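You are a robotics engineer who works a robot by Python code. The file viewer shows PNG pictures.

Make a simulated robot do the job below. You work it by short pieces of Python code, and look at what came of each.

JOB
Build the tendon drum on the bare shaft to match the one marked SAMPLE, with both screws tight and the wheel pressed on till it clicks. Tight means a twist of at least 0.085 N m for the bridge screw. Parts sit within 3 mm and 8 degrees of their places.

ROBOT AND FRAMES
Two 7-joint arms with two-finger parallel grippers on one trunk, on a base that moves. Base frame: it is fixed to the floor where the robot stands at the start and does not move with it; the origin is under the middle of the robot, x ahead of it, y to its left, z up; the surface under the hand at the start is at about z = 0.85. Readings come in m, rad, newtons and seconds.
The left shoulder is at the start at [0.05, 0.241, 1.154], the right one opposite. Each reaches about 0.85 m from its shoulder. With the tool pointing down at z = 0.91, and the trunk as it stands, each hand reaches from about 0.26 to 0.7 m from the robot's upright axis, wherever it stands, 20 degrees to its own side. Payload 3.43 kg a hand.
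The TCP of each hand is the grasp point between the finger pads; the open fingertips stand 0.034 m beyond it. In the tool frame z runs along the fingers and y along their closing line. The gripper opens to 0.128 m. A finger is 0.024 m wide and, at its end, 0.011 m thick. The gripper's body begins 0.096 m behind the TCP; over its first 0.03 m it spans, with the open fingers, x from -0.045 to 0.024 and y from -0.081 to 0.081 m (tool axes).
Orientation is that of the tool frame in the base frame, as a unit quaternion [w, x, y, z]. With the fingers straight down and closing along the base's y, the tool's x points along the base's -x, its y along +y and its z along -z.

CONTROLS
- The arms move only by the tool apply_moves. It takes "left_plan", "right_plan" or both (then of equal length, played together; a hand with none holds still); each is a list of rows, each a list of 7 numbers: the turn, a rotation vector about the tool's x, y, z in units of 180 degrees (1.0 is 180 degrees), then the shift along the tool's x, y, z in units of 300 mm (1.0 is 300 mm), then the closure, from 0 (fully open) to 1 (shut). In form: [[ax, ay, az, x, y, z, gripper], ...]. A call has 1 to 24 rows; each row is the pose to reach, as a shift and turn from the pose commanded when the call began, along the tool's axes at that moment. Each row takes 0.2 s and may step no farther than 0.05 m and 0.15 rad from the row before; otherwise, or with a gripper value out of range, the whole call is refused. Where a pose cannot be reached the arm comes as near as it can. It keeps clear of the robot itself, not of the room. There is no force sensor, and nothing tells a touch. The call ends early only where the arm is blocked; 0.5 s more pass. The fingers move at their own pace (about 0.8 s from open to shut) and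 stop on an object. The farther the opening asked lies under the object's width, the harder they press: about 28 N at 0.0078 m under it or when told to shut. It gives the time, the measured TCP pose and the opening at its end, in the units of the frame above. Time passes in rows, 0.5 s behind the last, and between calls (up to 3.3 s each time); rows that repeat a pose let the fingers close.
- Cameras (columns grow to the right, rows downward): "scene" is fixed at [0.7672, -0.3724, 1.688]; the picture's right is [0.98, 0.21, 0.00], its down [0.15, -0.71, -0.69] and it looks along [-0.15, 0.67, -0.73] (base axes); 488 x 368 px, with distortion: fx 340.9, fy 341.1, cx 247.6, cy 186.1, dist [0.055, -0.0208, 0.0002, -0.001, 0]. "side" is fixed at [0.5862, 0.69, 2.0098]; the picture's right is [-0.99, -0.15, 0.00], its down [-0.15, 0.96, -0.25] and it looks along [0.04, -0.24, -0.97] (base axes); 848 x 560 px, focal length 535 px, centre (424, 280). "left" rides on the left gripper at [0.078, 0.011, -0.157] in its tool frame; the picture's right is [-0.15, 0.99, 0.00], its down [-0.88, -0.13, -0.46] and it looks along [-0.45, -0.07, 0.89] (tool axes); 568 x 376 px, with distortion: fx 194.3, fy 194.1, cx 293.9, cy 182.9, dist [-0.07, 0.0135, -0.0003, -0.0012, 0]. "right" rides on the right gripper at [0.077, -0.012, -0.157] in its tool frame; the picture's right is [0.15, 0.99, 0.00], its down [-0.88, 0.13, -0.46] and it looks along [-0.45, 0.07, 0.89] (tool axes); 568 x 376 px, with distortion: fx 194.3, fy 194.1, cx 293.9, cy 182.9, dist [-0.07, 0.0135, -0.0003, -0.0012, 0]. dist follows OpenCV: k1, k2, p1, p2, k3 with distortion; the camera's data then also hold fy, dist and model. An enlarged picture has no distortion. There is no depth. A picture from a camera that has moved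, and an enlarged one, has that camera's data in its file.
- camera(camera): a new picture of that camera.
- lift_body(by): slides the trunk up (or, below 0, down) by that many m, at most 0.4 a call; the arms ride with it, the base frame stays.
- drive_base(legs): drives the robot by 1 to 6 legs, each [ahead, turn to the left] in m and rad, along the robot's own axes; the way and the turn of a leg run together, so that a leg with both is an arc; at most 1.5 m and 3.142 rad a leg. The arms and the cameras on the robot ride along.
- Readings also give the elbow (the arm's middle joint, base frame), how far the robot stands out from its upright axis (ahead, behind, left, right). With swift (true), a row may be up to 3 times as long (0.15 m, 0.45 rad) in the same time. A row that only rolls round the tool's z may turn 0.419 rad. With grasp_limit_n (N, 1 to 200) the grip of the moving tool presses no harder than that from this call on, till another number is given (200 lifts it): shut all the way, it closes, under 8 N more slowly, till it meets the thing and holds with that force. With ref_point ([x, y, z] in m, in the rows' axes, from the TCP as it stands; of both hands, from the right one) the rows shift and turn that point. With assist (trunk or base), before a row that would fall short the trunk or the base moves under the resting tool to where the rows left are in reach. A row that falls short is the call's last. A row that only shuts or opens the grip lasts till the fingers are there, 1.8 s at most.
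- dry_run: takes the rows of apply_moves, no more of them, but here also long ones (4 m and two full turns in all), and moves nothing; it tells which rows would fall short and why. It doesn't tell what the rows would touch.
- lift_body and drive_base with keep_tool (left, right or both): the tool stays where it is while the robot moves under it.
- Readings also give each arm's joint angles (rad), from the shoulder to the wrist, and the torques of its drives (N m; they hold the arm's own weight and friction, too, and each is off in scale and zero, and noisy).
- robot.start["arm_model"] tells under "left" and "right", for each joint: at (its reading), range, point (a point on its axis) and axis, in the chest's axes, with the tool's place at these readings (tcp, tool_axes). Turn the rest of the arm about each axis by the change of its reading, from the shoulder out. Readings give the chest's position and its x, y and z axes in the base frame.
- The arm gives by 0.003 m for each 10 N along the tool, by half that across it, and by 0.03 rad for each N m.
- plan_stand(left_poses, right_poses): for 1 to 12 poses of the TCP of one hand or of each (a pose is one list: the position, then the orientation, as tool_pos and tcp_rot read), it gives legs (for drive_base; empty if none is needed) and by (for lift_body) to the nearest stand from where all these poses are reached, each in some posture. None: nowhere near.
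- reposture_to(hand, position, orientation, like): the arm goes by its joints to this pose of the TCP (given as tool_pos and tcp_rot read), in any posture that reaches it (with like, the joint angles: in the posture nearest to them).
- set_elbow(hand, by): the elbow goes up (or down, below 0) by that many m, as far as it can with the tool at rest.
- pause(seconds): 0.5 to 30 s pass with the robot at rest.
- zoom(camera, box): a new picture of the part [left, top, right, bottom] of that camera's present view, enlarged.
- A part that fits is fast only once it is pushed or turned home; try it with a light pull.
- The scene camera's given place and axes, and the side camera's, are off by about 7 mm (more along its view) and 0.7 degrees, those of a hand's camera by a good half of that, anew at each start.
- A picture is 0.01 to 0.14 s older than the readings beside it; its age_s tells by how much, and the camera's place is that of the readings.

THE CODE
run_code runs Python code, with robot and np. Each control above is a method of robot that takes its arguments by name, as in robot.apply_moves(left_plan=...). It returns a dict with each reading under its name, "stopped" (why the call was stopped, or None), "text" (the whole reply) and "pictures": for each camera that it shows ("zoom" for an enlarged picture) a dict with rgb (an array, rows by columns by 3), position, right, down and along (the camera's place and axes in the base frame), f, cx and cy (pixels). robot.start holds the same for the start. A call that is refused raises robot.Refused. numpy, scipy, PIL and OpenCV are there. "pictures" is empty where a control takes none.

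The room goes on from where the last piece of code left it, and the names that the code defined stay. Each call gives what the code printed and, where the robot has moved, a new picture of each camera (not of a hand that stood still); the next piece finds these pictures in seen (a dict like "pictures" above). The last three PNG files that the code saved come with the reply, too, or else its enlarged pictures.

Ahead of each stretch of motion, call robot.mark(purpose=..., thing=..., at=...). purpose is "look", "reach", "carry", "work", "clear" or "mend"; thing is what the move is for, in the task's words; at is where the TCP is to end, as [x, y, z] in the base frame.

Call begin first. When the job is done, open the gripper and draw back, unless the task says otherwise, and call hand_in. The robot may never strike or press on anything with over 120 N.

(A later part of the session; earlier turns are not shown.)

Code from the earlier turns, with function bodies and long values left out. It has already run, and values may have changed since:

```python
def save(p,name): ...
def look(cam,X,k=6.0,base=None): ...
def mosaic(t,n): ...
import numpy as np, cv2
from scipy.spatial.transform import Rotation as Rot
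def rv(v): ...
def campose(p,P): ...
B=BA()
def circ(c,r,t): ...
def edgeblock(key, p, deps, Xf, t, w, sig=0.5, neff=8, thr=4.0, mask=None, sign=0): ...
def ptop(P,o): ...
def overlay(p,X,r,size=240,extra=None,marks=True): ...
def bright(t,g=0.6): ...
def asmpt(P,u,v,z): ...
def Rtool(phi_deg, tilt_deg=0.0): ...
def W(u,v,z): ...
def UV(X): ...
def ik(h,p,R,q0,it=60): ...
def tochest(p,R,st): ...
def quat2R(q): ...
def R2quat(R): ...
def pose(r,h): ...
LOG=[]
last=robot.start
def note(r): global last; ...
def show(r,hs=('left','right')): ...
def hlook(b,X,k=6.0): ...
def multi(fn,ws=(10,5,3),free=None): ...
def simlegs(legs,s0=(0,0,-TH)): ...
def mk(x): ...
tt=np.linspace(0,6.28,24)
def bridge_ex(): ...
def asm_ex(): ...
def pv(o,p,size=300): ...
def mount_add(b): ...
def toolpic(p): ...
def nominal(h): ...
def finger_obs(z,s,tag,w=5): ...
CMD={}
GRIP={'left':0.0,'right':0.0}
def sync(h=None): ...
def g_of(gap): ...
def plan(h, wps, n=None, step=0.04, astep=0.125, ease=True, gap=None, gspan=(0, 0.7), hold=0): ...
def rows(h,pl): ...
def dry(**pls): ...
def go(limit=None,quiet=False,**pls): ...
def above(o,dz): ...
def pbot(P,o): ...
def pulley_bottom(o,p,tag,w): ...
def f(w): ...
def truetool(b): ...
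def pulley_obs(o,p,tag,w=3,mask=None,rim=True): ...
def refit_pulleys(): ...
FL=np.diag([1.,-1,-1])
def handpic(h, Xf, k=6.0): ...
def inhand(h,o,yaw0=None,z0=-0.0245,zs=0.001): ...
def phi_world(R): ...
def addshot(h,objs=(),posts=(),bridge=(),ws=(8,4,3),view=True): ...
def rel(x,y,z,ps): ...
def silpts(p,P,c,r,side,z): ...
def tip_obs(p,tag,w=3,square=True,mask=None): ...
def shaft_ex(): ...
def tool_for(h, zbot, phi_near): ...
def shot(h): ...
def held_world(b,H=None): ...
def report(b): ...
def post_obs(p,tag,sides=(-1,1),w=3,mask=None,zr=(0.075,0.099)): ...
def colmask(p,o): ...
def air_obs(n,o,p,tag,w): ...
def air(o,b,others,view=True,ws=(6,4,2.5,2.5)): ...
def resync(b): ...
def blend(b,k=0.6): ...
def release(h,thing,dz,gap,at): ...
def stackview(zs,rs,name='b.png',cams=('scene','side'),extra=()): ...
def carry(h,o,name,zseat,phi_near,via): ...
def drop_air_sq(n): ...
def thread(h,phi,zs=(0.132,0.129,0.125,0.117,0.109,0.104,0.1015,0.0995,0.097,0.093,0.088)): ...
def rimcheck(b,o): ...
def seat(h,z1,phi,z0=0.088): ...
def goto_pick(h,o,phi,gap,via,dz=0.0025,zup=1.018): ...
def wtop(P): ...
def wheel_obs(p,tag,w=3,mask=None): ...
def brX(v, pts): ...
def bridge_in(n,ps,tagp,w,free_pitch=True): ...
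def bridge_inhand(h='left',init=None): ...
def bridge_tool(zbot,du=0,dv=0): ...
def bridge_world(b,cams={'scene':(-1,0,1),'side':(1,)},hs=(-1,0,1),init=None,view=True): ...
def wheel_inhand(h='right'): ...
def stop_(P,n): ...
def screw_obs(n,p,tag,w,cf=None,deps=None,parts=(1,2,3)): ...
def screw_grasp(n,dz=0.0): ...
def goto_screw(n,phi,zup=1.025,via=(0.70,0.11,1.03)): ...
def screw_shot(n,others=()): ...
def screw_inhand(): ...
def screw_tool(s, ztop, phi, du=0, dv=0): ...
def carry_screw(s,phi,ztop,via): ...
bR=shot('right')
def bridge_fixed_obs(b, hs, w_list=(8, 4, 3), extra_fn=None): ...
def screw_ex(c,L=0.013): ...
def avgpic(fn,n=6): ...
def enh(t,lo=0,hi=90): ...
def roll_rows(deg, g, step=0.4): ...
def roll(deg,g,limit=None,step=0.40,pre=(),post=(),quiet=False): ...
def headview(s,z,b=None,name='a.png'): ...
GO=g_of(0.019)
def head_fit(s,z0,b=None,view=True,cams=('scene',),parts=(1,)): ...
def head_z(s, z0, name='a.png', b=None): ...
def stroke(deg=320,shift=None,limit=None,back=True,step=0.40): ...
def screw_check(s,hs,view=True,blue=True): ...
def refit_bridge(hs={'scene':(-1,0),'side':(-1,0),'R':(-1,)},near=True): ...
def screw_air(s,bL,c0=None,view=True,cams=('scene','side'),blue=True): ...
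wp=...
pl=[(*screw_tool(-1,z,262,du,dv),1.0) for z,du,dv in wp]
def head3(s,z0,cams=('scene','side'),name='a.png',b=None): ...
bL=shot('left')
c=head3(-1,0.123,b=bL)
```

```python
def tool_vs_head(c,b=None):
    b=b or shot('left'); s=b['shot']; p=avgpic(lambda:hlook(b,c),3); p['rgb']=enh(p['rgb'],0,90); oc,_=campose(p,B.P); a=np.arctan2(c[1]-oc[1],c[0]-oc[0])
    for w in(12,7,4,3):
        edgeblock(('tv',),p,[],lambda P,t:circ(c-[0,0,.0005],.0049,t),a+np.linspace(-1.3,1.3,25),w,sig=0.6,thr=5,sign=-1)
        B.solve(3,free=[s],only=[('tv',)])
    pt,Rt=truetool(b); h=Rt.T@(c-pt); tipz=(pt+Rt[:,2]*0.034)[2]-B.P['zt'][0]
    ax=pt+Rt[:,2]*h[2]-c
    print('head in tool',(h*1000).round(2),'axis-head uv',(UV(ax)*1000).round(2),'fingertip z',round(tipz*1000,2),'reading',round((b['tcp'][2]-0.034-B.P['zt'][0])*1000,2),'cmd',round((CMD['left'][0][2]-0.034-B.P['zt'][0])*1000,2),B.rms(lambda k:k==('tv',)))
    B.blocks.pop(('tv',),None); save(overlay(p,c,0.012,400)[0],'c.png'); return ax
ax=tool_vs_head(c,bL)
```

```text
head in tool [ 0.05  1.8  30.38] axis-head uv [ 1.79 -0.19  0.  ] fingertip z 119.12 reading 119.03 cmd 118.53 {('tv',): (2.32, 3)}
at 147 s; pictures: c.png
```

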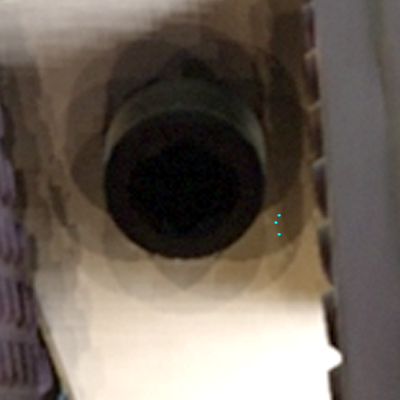

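```python
def tool_vs_head(c,b=None):
    b=b or shot('left'); s=b['shot']; B.P[s][:]=0; p=avgpic(lambda:hlook(b,c),3); p['rgb']=enh(p['rgb'],0,90); oc,_=campose(p,B.P); a=np.arctan2(c[1]-oc[1],c[0]-oc[0])
    for w in(10,6,4,3):
        edgeblock(('tv',),p,[],lambda P,t:circ(c-[0,0,.0005],.0049,t),a+np.linspace(-1.3,1.3,25),w,sig=0.6,thr=5,sign=1)
        B.solve(3,free=[s],only=[('tv',)])
    pt,Rt=truetool(b); h=Rt.T@(c-pt); tipz=(pt+Rt[:,2]*0.034)[2]-B.P['zt'][0]
    ax=pt+Rt[:,2]*h[2]-c
    print('head in tool',(h*1000).round(2),'axis-head uv',(UV(ax)*1000).round(2),'fingertip z',round(tipz*1000,2),'reading',round((b['tcp'][2]-0.034-B.P['zt'][0])*1000,2),'cmd',round((CMD['left'][0][2]-0.034-B.P['zt'][0])*1000,2),B.rms(lambda k:k==('tv',)))
    B.blocks.pop(('tv',),None); save(overlay(p,c,0.012,400)[0],'c.png'); return ax
ax=tool_vs_head(c,bL)
```

```text
head in tool [ 0.9   0.93 30.66] axis-head uv [1.04 0.77 0.  ] fingertip z 119.4 reading 119.03 cmd 118.53 {('tv',): (0.33, 25)}
at 147 s; pictures: c.png
```

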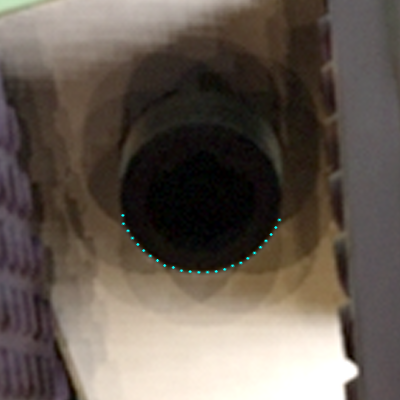

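```python
r=stroke(shift=W(-0.0007,-0.0005,-0.001))
c=head3(-1,0.1219); ax=tool_vs_head(c)
sh=-0.6*ax*[1,1,0]+[0,0,-0.0007]
r=stroke(shift=sh)
bL=shot('left'); c=head3(-1,0.121,b=bL); ax=tool_vs_head(c,bL)
```

```text
end of turn: gap 0.0087 tau [17.12, 3.4, 6.01, -0.4, -0.74, 0.25, -0.06] q7 -2.885 err [-0.0013  0.0007  0.0004]
back: tau [15.55, 2.52, 5.45, 0.11, 0.02, 0.04, -0.03] err [-0.0009  0.0001 -0.0003]
head top - axis [ -0.04   0.01 121.84] {('sa', 'scene'): (0.17, 17), ('sa', 'side'): (0.17, 17)}
head in tool [-0.13  0.52 30.86] axis-head uv [ 0.5 -0.2 -0. ] fingertip z 118.7 reading 117.23 cmd 117.53 {('tv',): (0.34, 25)}
end of turn: gap 0.0087 tau [18.1, 3.28, 6.39, 0.5, -0.23, -0.51, 0.01] q7 -2.878 err [ 0.0004  0.0004 -0.001 ]
back: tau [15.0, 2.14, 5.21, -0.1, 0.01, 0.03, -0.06] err [ 0.0001 -0.0004  0.0005]
head top - axis [  0.02  -0.02 120.98] {('sa', 'scene'): (0.17, 17), ('sa', 'side'): (0.57, 17)}
head in tool [-0.16 -0.27 31.46] axis-head uv [-0.29 -0.12  0.  ] fingertip z 118.44 reading 117.33 cmd 116.83 {('tv',): (0.36, 25)}
at 165 s; pictures: scene, side, a.png, c.png
```

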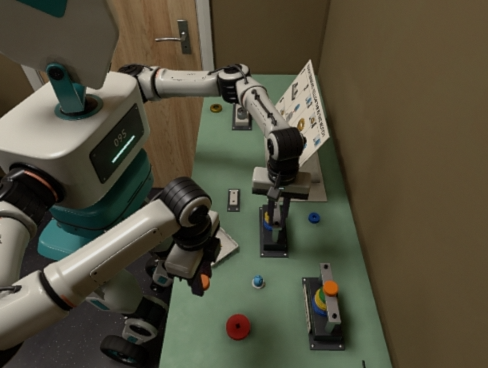

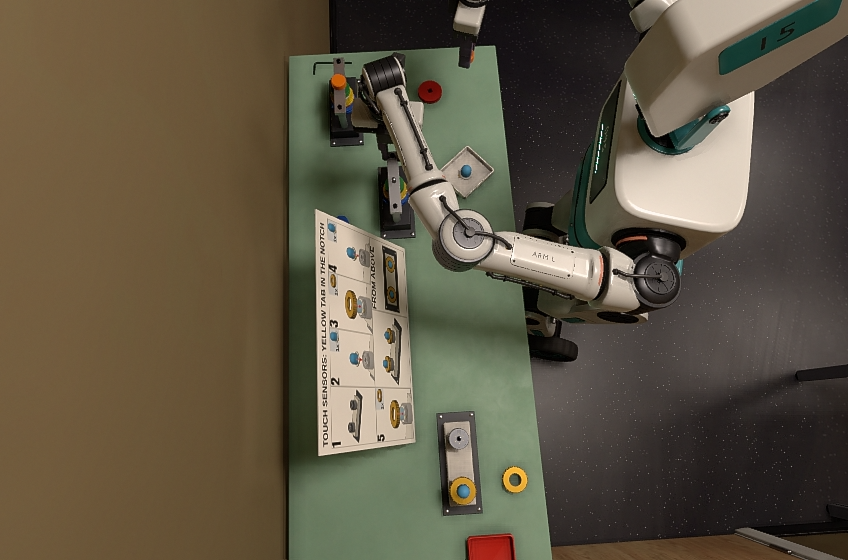

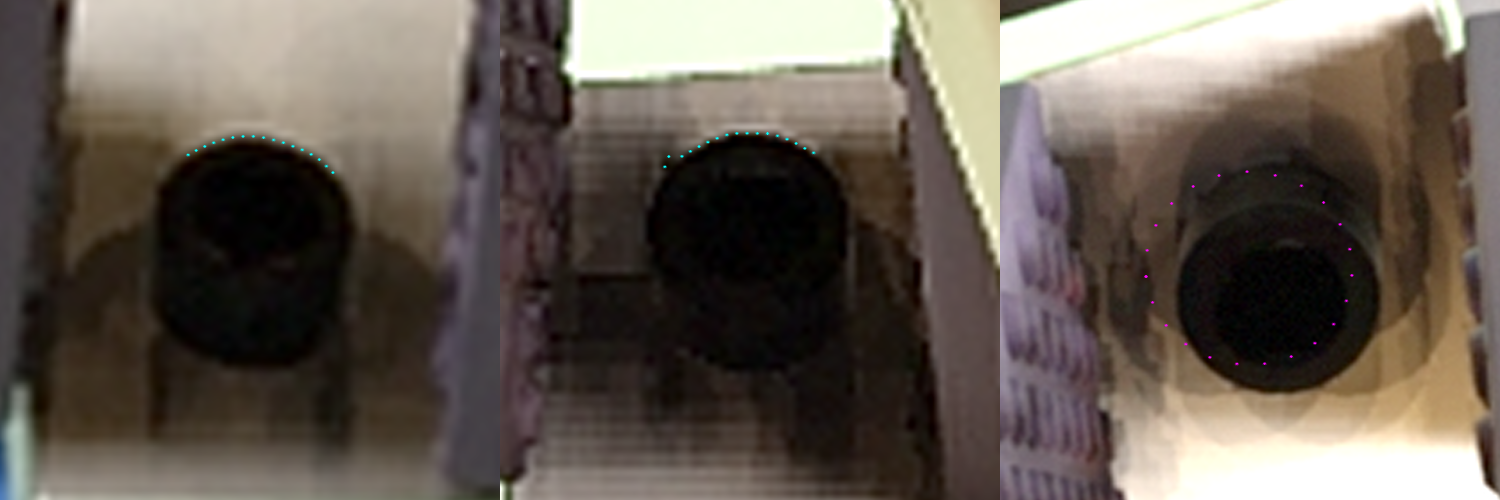

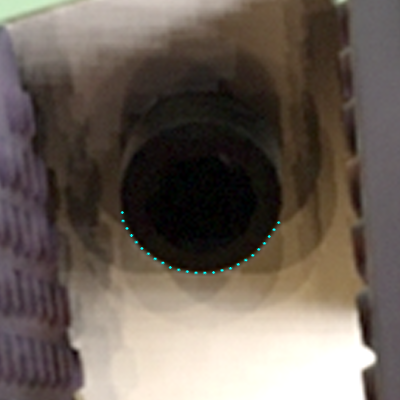

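```python
def head_free(c0,cams=('scene','side'),name=None):
    n='sa'; B.add(n,c0,[.002,.002,.002]); c=np.array(c0); X=c-[0,0,.003]
    ps={k:avgpic(lambda:look(k,X),3) for k in cams}
    for w in(5,4,3,2.5):
        keys=[]
        for tag,p in ps.items():
            oc,_=campose(p,B.P); a=np.arctan2(c[1]-oc[1],c[0]-oc[0]); k=('sa',tag); keys.append(k)
            edgeblock(k,p,[n],lambda P,t:circ(P[n]-[0,0,.0005],.0049,t),a+np.linspace(-1.3,1.3,25),w,sig=0.5,thr=6,sign=1)
        B.solve(4,free=[n],only=keys)
    c=B.P[n].copy(); print(UV(c)-[0,0,B.P['zt'][0]],B.rms(lambda k:k in keys))
    for k in keys: B.blocks.pop(k,None)
    return c,[overlay(dict(p,rgb=enh(p['rgb'],0,160)),X,0.012,380)[0] for p in ps.values()]
sA,i1=head_free([0.8894,-0.0461,0.9681]); sB,i2=head_free(sA+W(0,0.116,0))
pt,Rt=truetool(bL); g=last['left_finger_gap']/2
ex=np.array([pt+Rt@np.array([x,s*(g+y),0.034]) for s in(-1,1) for x in(.0117,) for y in np.linspace(0,.011,8)]+[pt+Rt@np.array([x,s*g,0.034]) for s in(-1,1) for x in np.linspace(-.0117,.0117,10)])
X=c-[0,0,.003]
i3=[overlay(dict(p,rgb=bright(p['rgb'],.5)),X,0.025,760,extra=ex)[0] for p in(look('scene',X),hlook(bR,X))]
save(np.vstack([np.hstack(i1+i2),np.hstack(i3)]),'a.png')
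```

```text
[ 0.8599 -0.2342  0.1197] {('sa', 'scene'): (0.39, 25), ('sa', 'side'): (0.42, 25)}
[ 0.86   -0.1182  0.1196] {('sa', 'scene'): (0.35, 25), ('sa', 'side'): (0.31, 25)}
at 165 s; pictures: a.png
```

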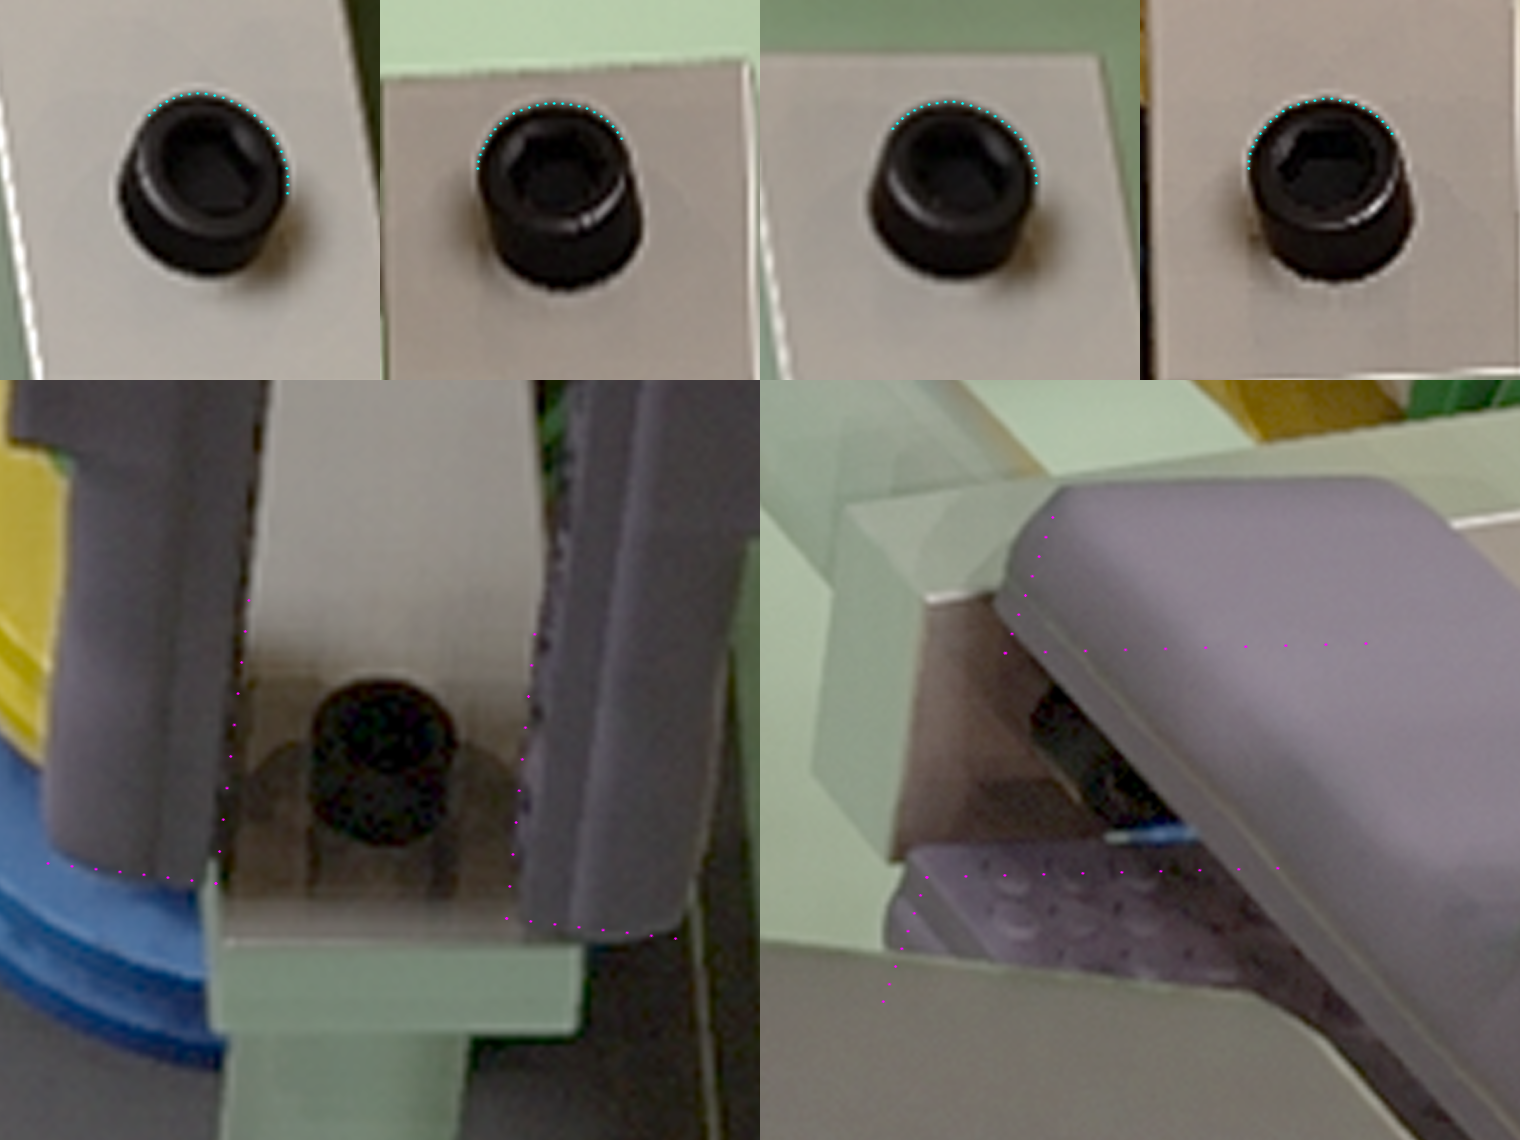

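```python
r=stroke(shift=W(0.0001,0.0,-0.0009))
bL=shot('left'); c=head3(-1,0.1201,b=bL); ax=tool_vs_head(c,bL)
```

```text
end of turn: gap 0.009 tau [17.01, 3.33, 5.99, -0.05, -0.89, 0.12, -0.09] q7 -2.882 err [-0.0008 -0.0008  0.0004]
back: tau [16.09, 1.95, 5.05, -0.15, -0.04, -0.1, -0.08] err [-0.0009  0.0004  0.0004]
head top - axis [ -0.04  -0.02 120.08] {('sa', 'scene'): (0.11, 17), ('sa', 'side'): (0.3, 17)}
head in tool [ 0.1   0.5  30.34] axis-head uv [0.51 0.03 0.  ] fingertip z 116.42 reading 116.33 cmd 115.93 {('tv',): (0.24, 25)}
at 173 s; pictures: scene, side, a.png, c.png
```

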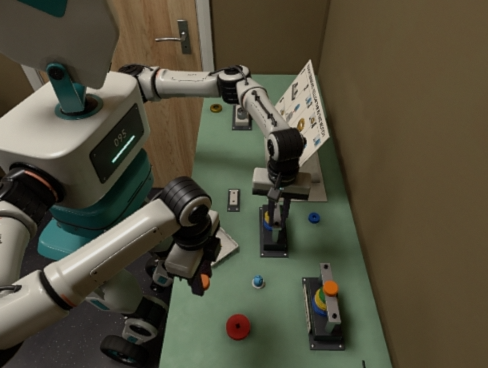

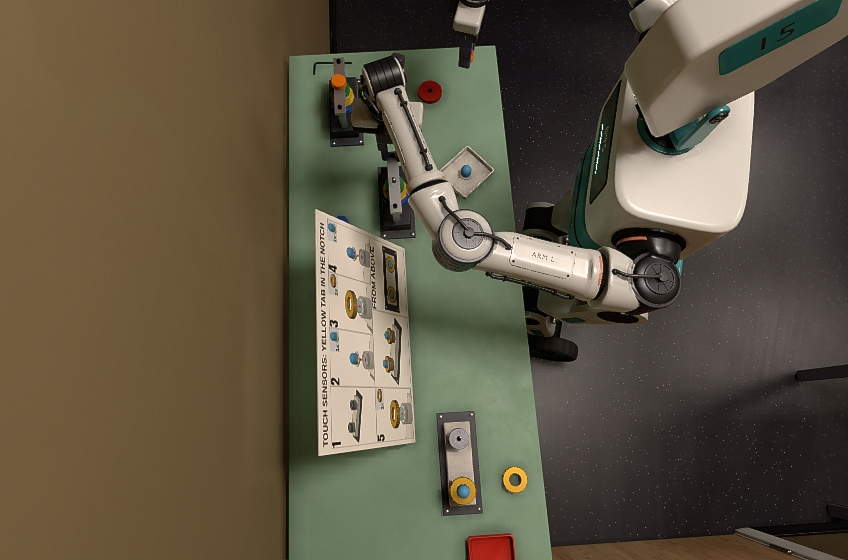

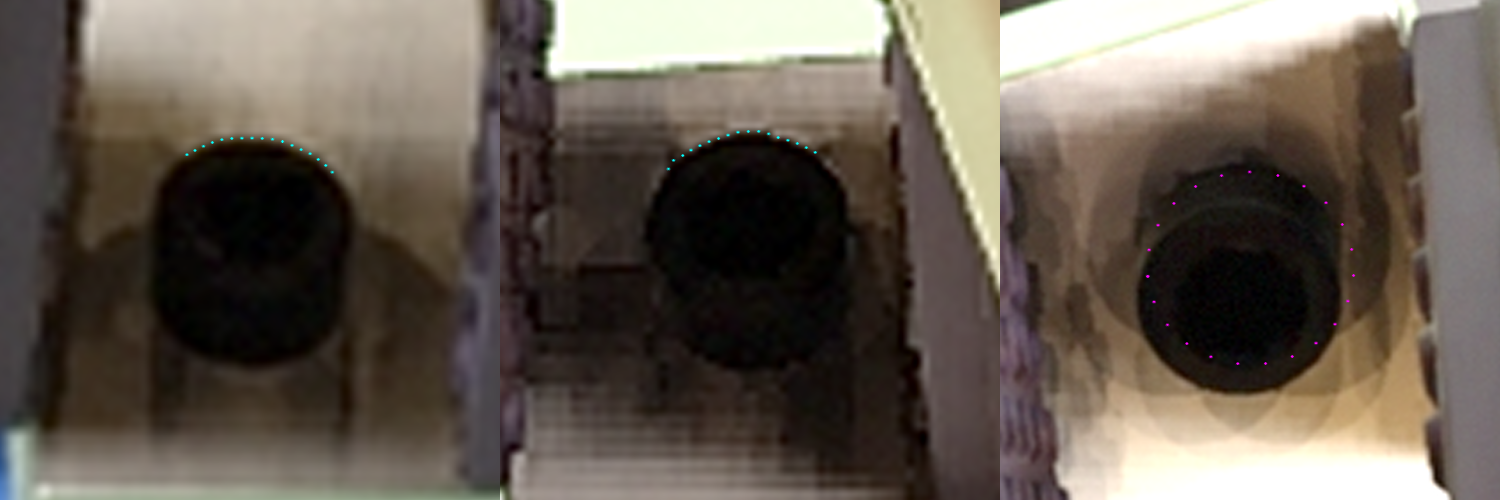

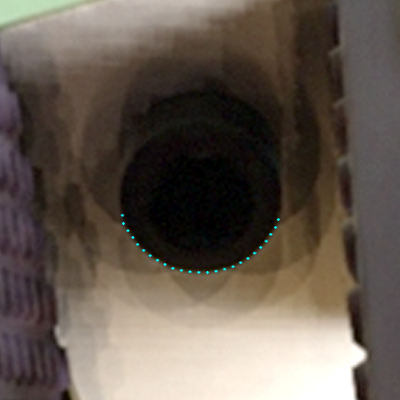

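```python
r=stroke(deg=180,shift=W(-0.0004,0.0,-0.0003),limit=200,back=False,step=0.3)
bL=shot('left'); c=head3(-1,0.1197,b=bL)
```

```text
end of turn: gap 0.0088 tau [15.98, 2.89, 5.63, -0.2, -0.05, -0.68, -0.12] q7 -0.438 err [-0.001  -0.      0.0003]
head top - axis [  0.12   0.08 119.55] {('sa', 'scene'): (0.29, 17), ('sa', 'side'): (1.09, 13)}
at 177 s; pictures: scene, left, side, a.png
```

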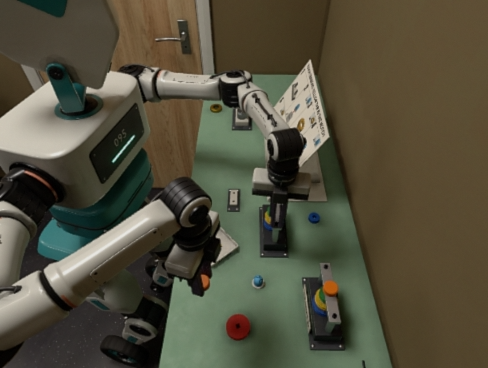

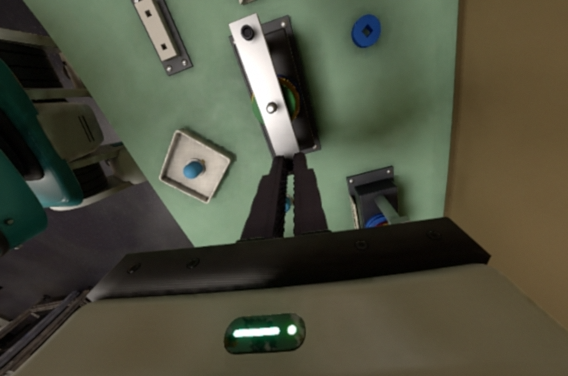

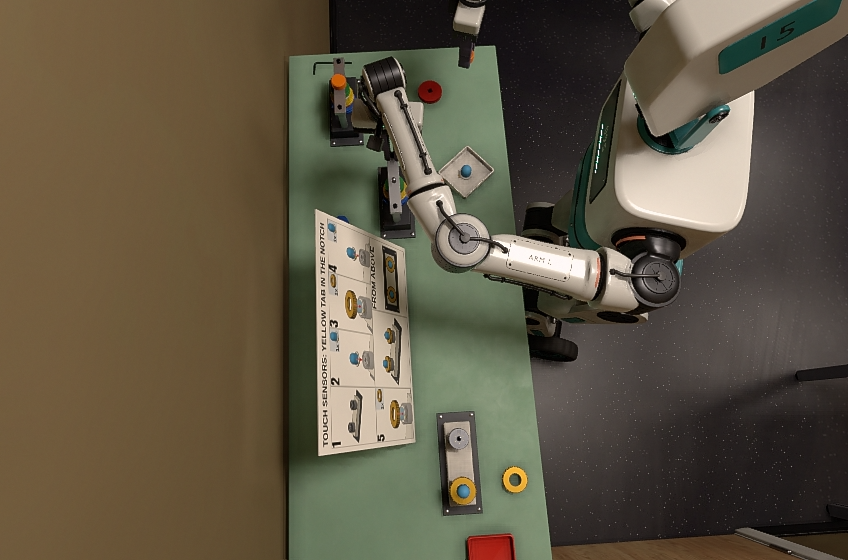

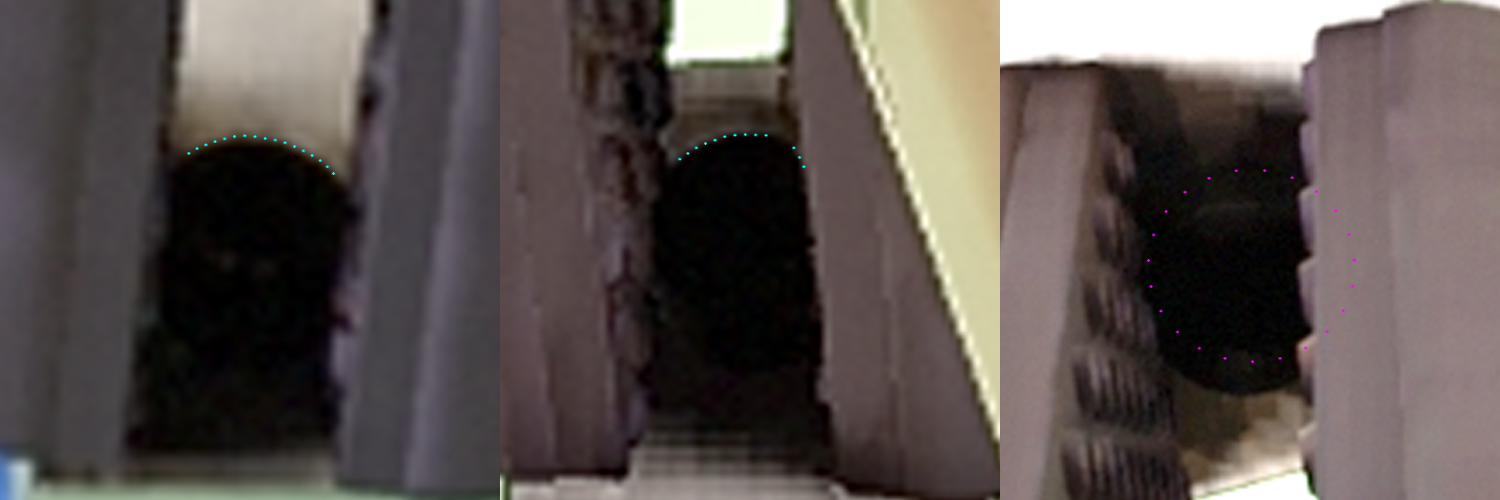

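```python
def tighten(n,deg=45,step=0.25,stop=-0.2):
    out=[]
    for i in range(n):
        r=roll(deg,1.0,step=step,quiet=True); out.append(r['left_joint torques'][6])
        print(i,'tau',r['left_joint torques'],'q7',r['left_joint angles'][6],'gap',r['left_finger_gap'],'err',UV(pose(r,'left')[0]-CMD['left'][0]),Rot.from_matrix(CMD['left'][1].T@pose(r,'left')[1]).as_rotvec())
        if r['stopped'] or (len(out)>1 and np.mean(out[-2:])<stop): break
    return out
o=tighten(3)
```

```text
0 tau [16.28, 2.16, 6.33, 0.72, 0.33, -0.35, -0.12] q7 -1.225 gap 0.0085 err [0.0013 0.0011 0.0007] [-0.0036 -0.0017 -0.0016]
1 tau [15.55, 2.75, 5.11, 0.54, -0.13, -0.63, -0.15] q7 -2.004 gap 0.0086 err [-0.0008  0.      0.0003] [-0.0099 -0.0024 -0.003 ]
2 tau [15.71, 1.9, 4.67, 0.44, -0.17, -0.5, -0.13] q7 -2.791 gap 0.0088 err [-0.0003  0.0002  0.0003] [-0.0044 -0.0005 -0.008 ]
at 181 s; pictures: scene, left, side
```

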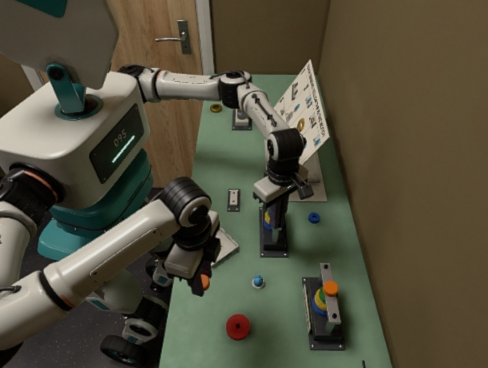

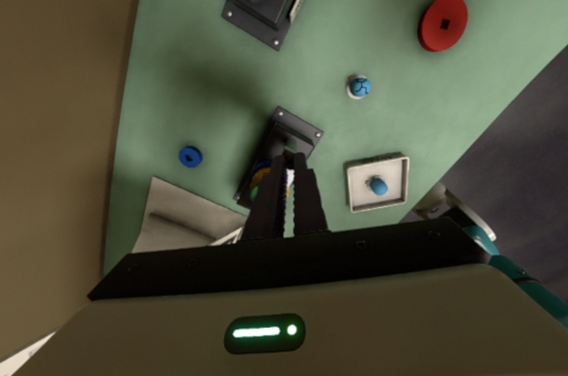

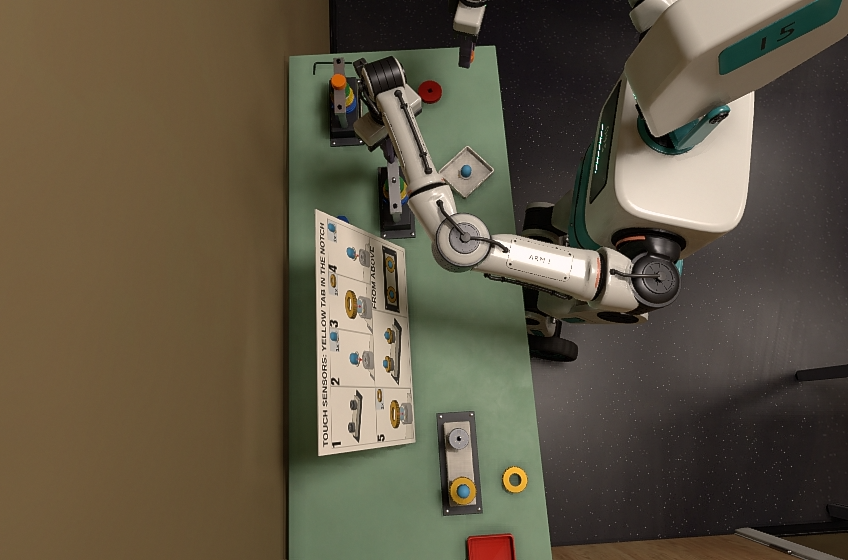

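```python
def taus(n):
    T_=[]
    for i in range(n):
        r=note(robot.pause(seconds=0.5)); T_.append(r['left_joint torques'])
    T_=np.array(T_); print(T_[:,6],'mean',T_.mean(0).round(3),'sd',T_.std(0).round(3)); return T_
T1=taus(10)
print(np.mean([l['left_joint torques'][6] for l in LOG[:40]]),np.std([l['left_joint torques'][6] for l in LOG[:40]]))
```

```text
[-0.03 -0.01 -0.09 -0.01 -0.05 -0.05 -0.08 -0.08 -0.09 -0.07] mean [15.53   1.703  4.949  0.484  0.102 -0.211 -0.056] sd [0.111 0.179 0.099 0.138 0.06  0.026 0.029]
-0.0385 0.034680686267719675
at 186 s; pictures: scene, side
```

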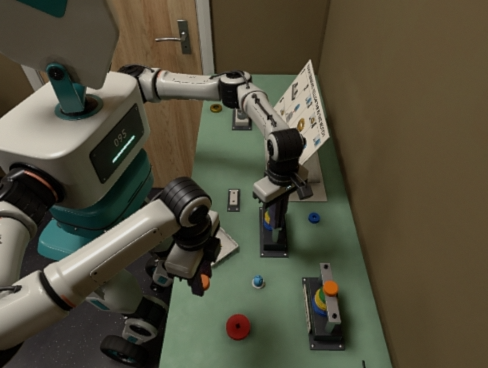

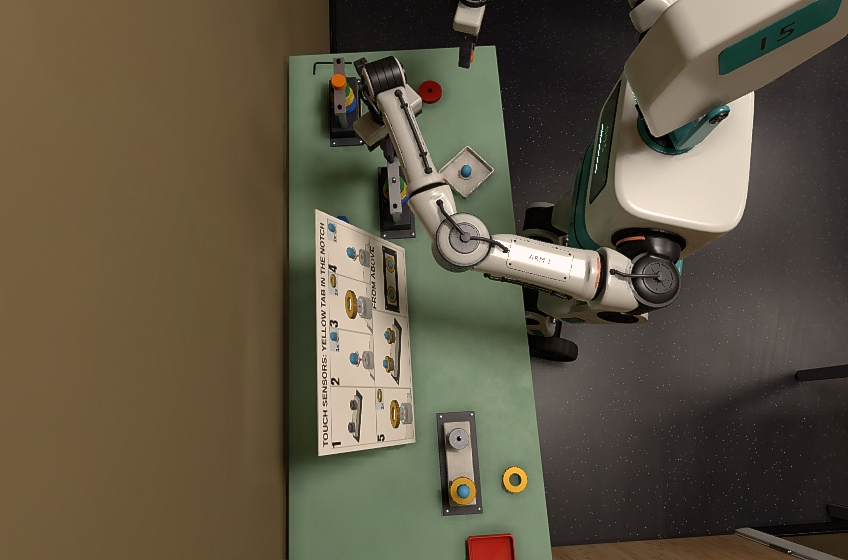

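```python
robot.mark(purpose='clear',thing='second bridge screw',at=CMD['left'][0].tolist())
r=roll(-315,GO,pre=[[0,0,0,0,0,0,GO]])
bL=shot('left'); c=head3(-1,0.1196,b=bL); ax=tool_vs_head(c,bL)
cA=c.copy()
c1,i1=head_free(asmpt(B.P,0,.058,0.1218)); save(np.hstack(i1),'b.png')
```

```text
t 190.0 stopped None
left uvz [0.7487 0.006  0.9986] phi 262.48 zaxis [-0.0033 -0.0023 -1.    ] gap 0.0183 
   q [1.716, 0.094, -1.546, 1.075, 1.681, -1.67, 2.705] tau [15.27, 1.63, 5.01, -0.07, 0.12, -0.14, -0.01]
   err [-0.0002  0.0004  0.0007] [-0.0029  0.0027 -0.0084]
head top - axis [ -0.05  -0.01 119.57] {('sa', 'scene'): (0.08, 17), ('sa', 'side'): (0.15, 17)}
head in tool [ 0.37 -0.53 30.36] axis-head uv [-0.48  0.44 -0.  ] fingertip z 115.93 reading 116.33 cmd 115.63 {('tv',): (0.31, 25)}
[0.7502 0.1206 0.1192] {('sa', 'scene'): (2.09, 9), ('sa', 'side'): (0.54, 25)}
at 190 s; pictures: scene, left, side, a.png, c.png, b.png
```

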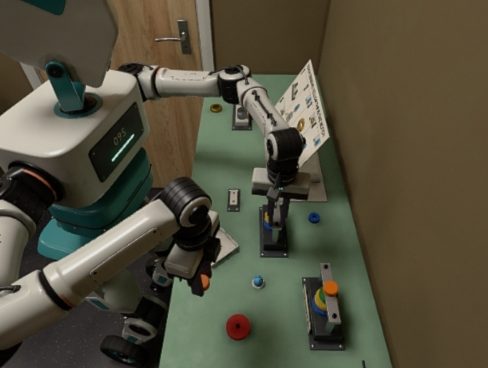

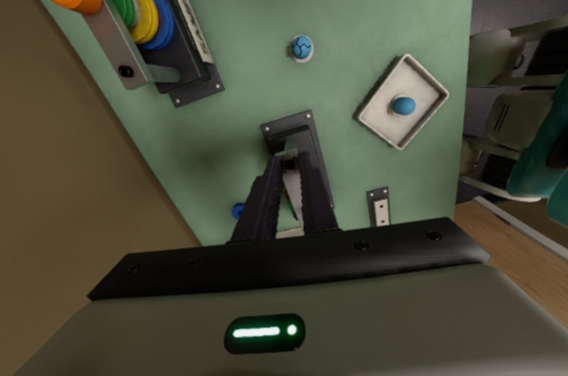

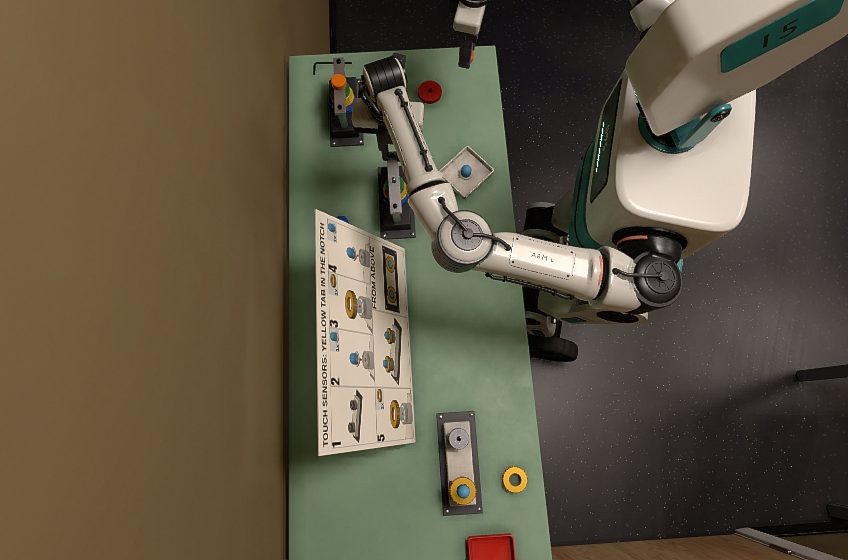

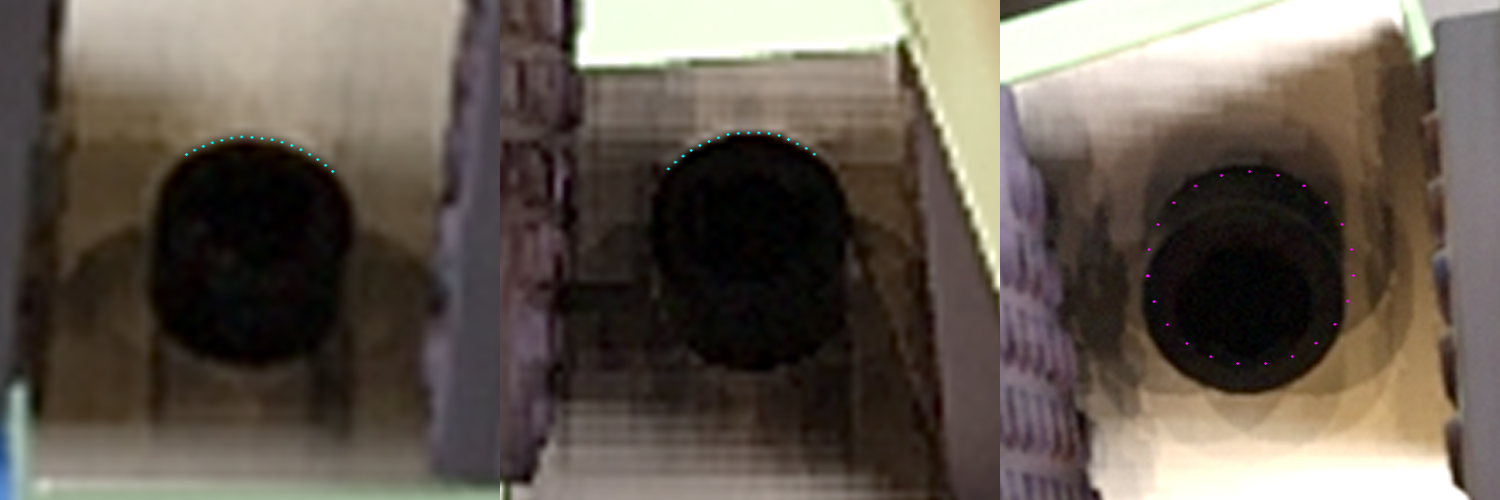

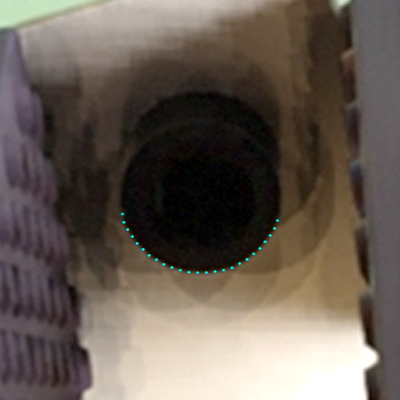

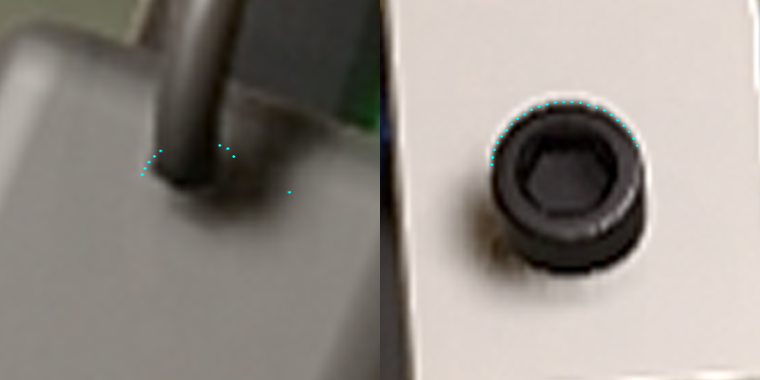

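```python
p0,R0=CMD['left']; d=asmpt(B.P,0,.058,0)-asmpt(B.P,0,-.058,0)
tgt=p0+d+[0,0,0.0021]+W(0.0002,-0.0002,0); Rn=rv([0,0,np.radians(2)])@R0
pl=plan('left',[(p0+[0,0,0.016]+0.05*d,R0),(p0+0.5*d+[0,0,0.022],Rn),(tgt+[0,0,0.014]-0.04*d,Rn),(tgt+[0,0,0.001],Rn)],step=0.025)+[(tgt,Rn,GRIP['left'])]
print(np.array([UV(a[0]) for a in pl]).round(3))
robot.mark(purpose='reach',thing='first bridge screw',at=tgt.tolist())
r=go(left=pl)
cB=asmpt(B.P,0,.058,0.1218); ax=tool_vs_head(cB)
c1,i1=head_free(asmpt(B.P,0,-.058,0.1196)); save(np.hstack(i1),'b.png')
```

```text
[[0.749 0.008 1.007]
 [0.749 0.016 1.015]
 [0.749 0.037 1.019]
 [0.749 0.062 1.02 ]
 [0.749 0.087 1.019]
 [0.749 0.11  1.016]
 [0.749 0.119 1.01 ]
 [0.749 0.121 1.001]
 [0.749 0.121 1.   ]]
t 192.1 stopped None
left uvz [0.7491 0.1219 0.9997] phi 263.86 zaxis [ 0.004  -0.0021 -1.    ] gap 0.0183 
   q [1.721, 0.478, -1.536, 1.485, 1.693, -1.682, 2.759] tau [14.12, 0.98, 5.89, -0.3, 0.01, -0.09, -0.05]
   err [ 0.0002  0.0006 -0.0003] [0.0042 0.0016 0.0024]
head in tool [ 0.51 -0.38 29.28] axis-head uv [-0.33  0.55 -0.  ] fingertip z 117.08 reading 117.43 cmd 117.73 {('tv',): (0.33, 25)}
[0.7501 0.0057 0.1195] {('sa', 'scene'): (0.28, 25)}
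at 192 s; pictures: scene, left, side, c.png, b.png
```

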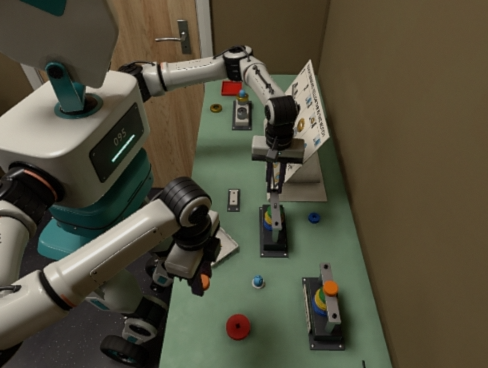

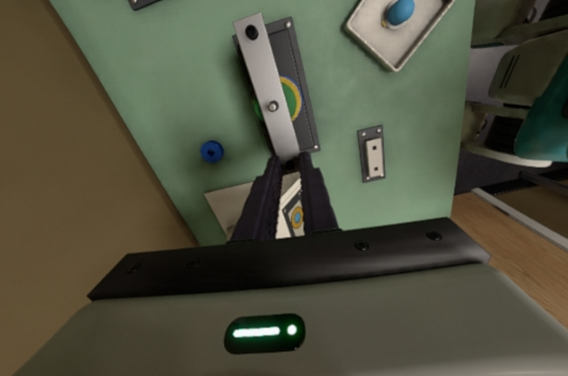

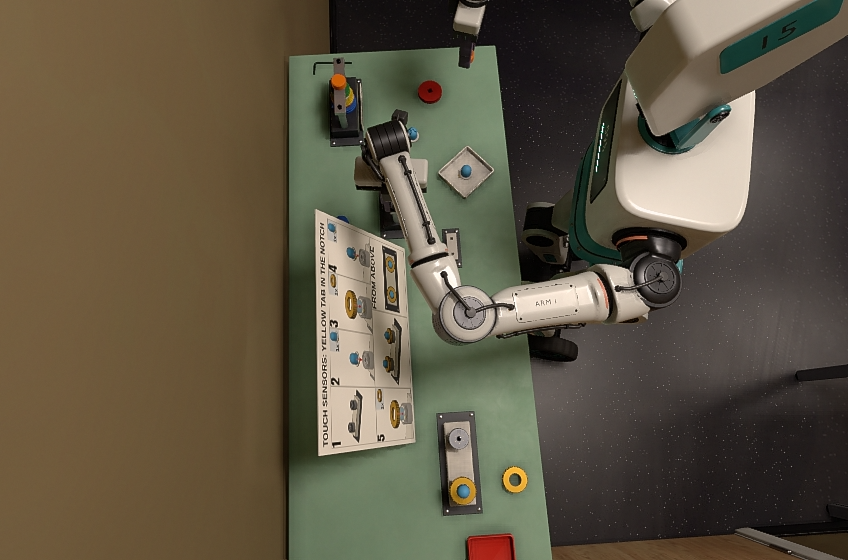

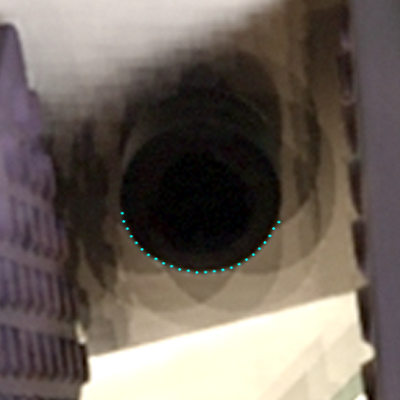

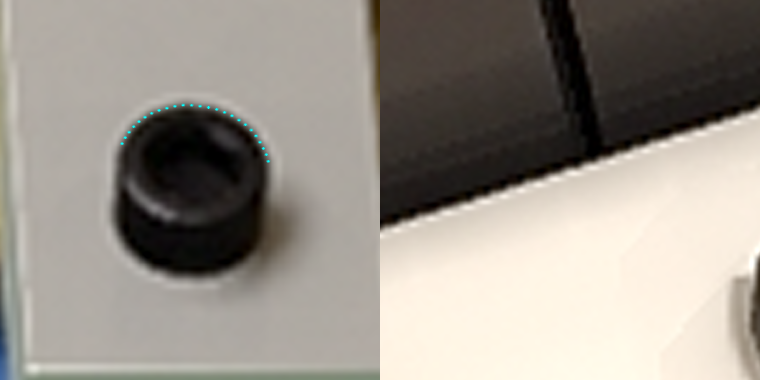

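```python
robot.mark(purpose='work',thing='first bridge screw',at=CMD['left'][0].tolist())
r=stroke(shift=W(0.0002,-0.0003,-0.0001),limit=15)
ax=tool_vs_head(asmpt(B.P,0,.058,0.12095))
r=stroke(shift=-0.5*ax*[1,1,0]+[0,0,-0.0009])
ax=tool_vs_head(asmpt(B.P,0,.058,0.12007))
bR=shot('right')
def headB(z0,name='a.png'):
    c=asmpt(B.P,0,.058,z0); n='hd'; B.add(n,[z0],0.003); p=avgpic(lambda:look('scene',c),5); p['rgb']=enh(p['rgb'],0,70)
    oc,_=campose(p,B.P); a=np.arctan2(c[1]-oc[1],c[0]-oc[0])
    for w in(3,2):
        edgeblock(('hz',),p,[n],lambda P,t:circ(asmpt(P,0,.058,P[n][0]-.0005),.0049,t),a+np.linspace(-0.8,0.8,17),w,sig=0.6,thr=5,sign=1); B.solve(3,free=[n],only=[('hz',)],c=1.0)
    print('head B top',B.P[n]*1000,B.rms(lambda k:k==('hz',))); B.blocks.pop(('hz',)); save(overlay(p,c-[0,0,.003],0.012,500)[0],name)
headB(0.1201)
```

```text
end of turn: gap 0.0088 tau [15.0, 0.98, 6.74, 0.93, 0.42, -0.24, 0.03] q7 -2.817 err [-0.0013  0.0011 -0.0006]
back: tau [13.95, 1.56, 6.21, 0.15, -0.11, 0.05, -0.1] err [-0.001  -0.0008  0.0015]
head in tool [-0.69 -0.53 30.62] axis-head uv [-0.59 -0.63  0.  ] fingertip z 117.57 reading 119.13 cmd 117.63 {('tv',): (0.27, 25)}
end of turn: gap 0.0089 tau [14.64, 2.58, 5.76, 0.53, -0.01, -0.59, -0.04] q7 -2.824 err [-0.0002 -0.0007 -0.0008]
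back: tau [14.27, 1.12, 6.26, -0.37, 0.09, -0.09, -0.13] err [-0. -0.  0.]
head in tool [-0.03 -0.05 30.59] axis-head uv [-0.06 -0.03  0.  ] fingertip z 116.66 reading 116.73 cmd 116.73 {('tv',): (0.27, 25)}
head B top [120.032] {('hz',): (0.46, 17)}
at 210 s; pictures: scene, side, c.png, a.png
```

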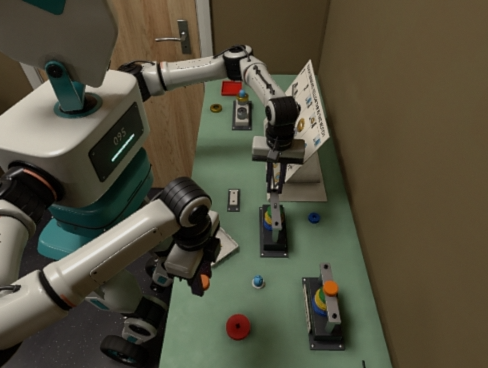

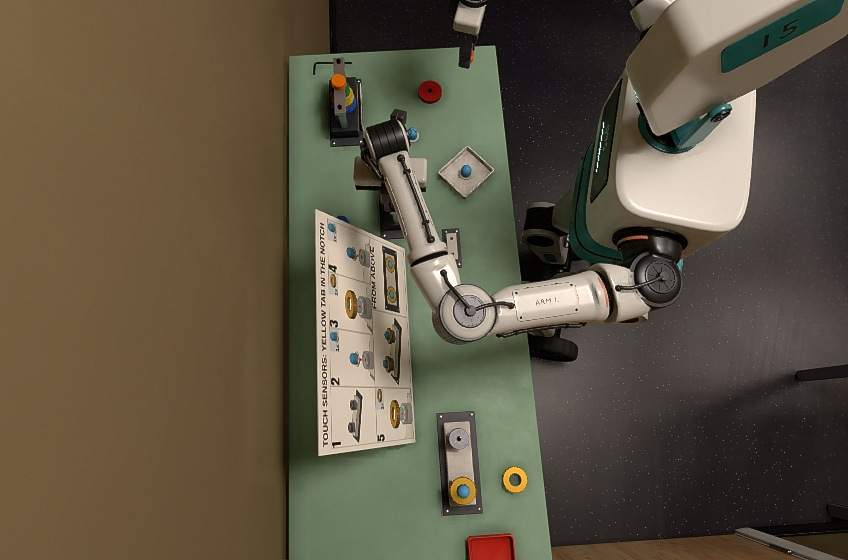

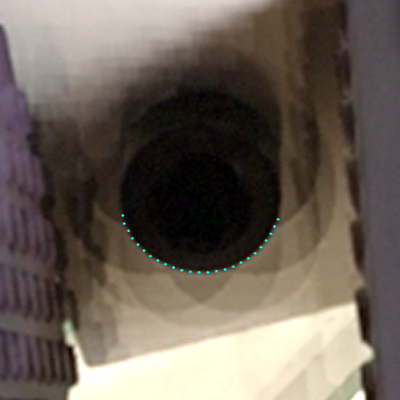

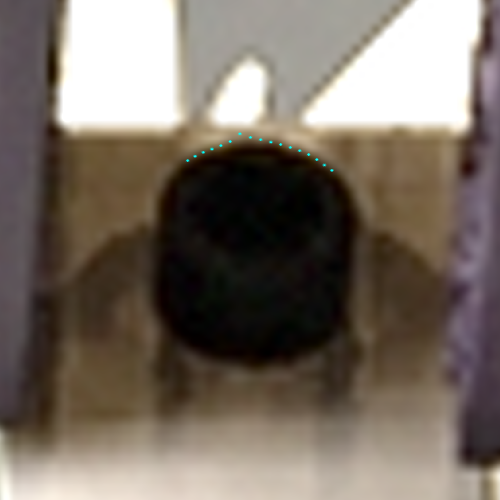

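```python
D=[]
def decay(r):
    row=[r['left_joint torques'][6]]; ts=[r['time']]
    for i in range(2):
        q=note(robot.pause(seconds=0.5)); row.append(q['left_joint torques'][6]); ts.append(q['time'])
    D.append(row); print(row,ts)
r=stroke(deg=215,shift=W(0.0,0.0,-0.0009),limit=200,back=False,step=0.35); decay(r)
for i in range(3):
    r=note(robot.apply_moves(left_plan=[[0,0,17.5/180,0,0,0,1.0],[0,0,35/180,0,0,0,1.0]])); CMD['left']=(CMD['left'][0],CMD['left'][1]@rv([0,0,np.radians(35)]))
    print(r['left_joint angles'][6],r['left_finger_gap'],r['stopped']); decay(r)
print(np.mean(D,0))
```

```text
end of turn: gap 0.0088 tau [17.34, 1.21, 7.75, -0.39, -0.14, -0.32, 0.01] q7 -0.986 err [-0.0004  0.0013  0.0006]
[0.01, -0.03, -0.05] [213.6, 214.1, 214.6]
-1.595 0.0083 None
[-0.15, -0.03, -0.06] [215.4, 215.9, 216.4]
-2.21 0.0087 None
[-0.05, 0.01, -0.02] [217.8, 218.3, 218.8]
-2.817 0.0088 None
[-0.12, -0.04, -0.01] [219.6, 220.1, 220.6]
[-0.0775 -0.0225 -0.035 ]
at 221 s; pictures: scene, left, side
```

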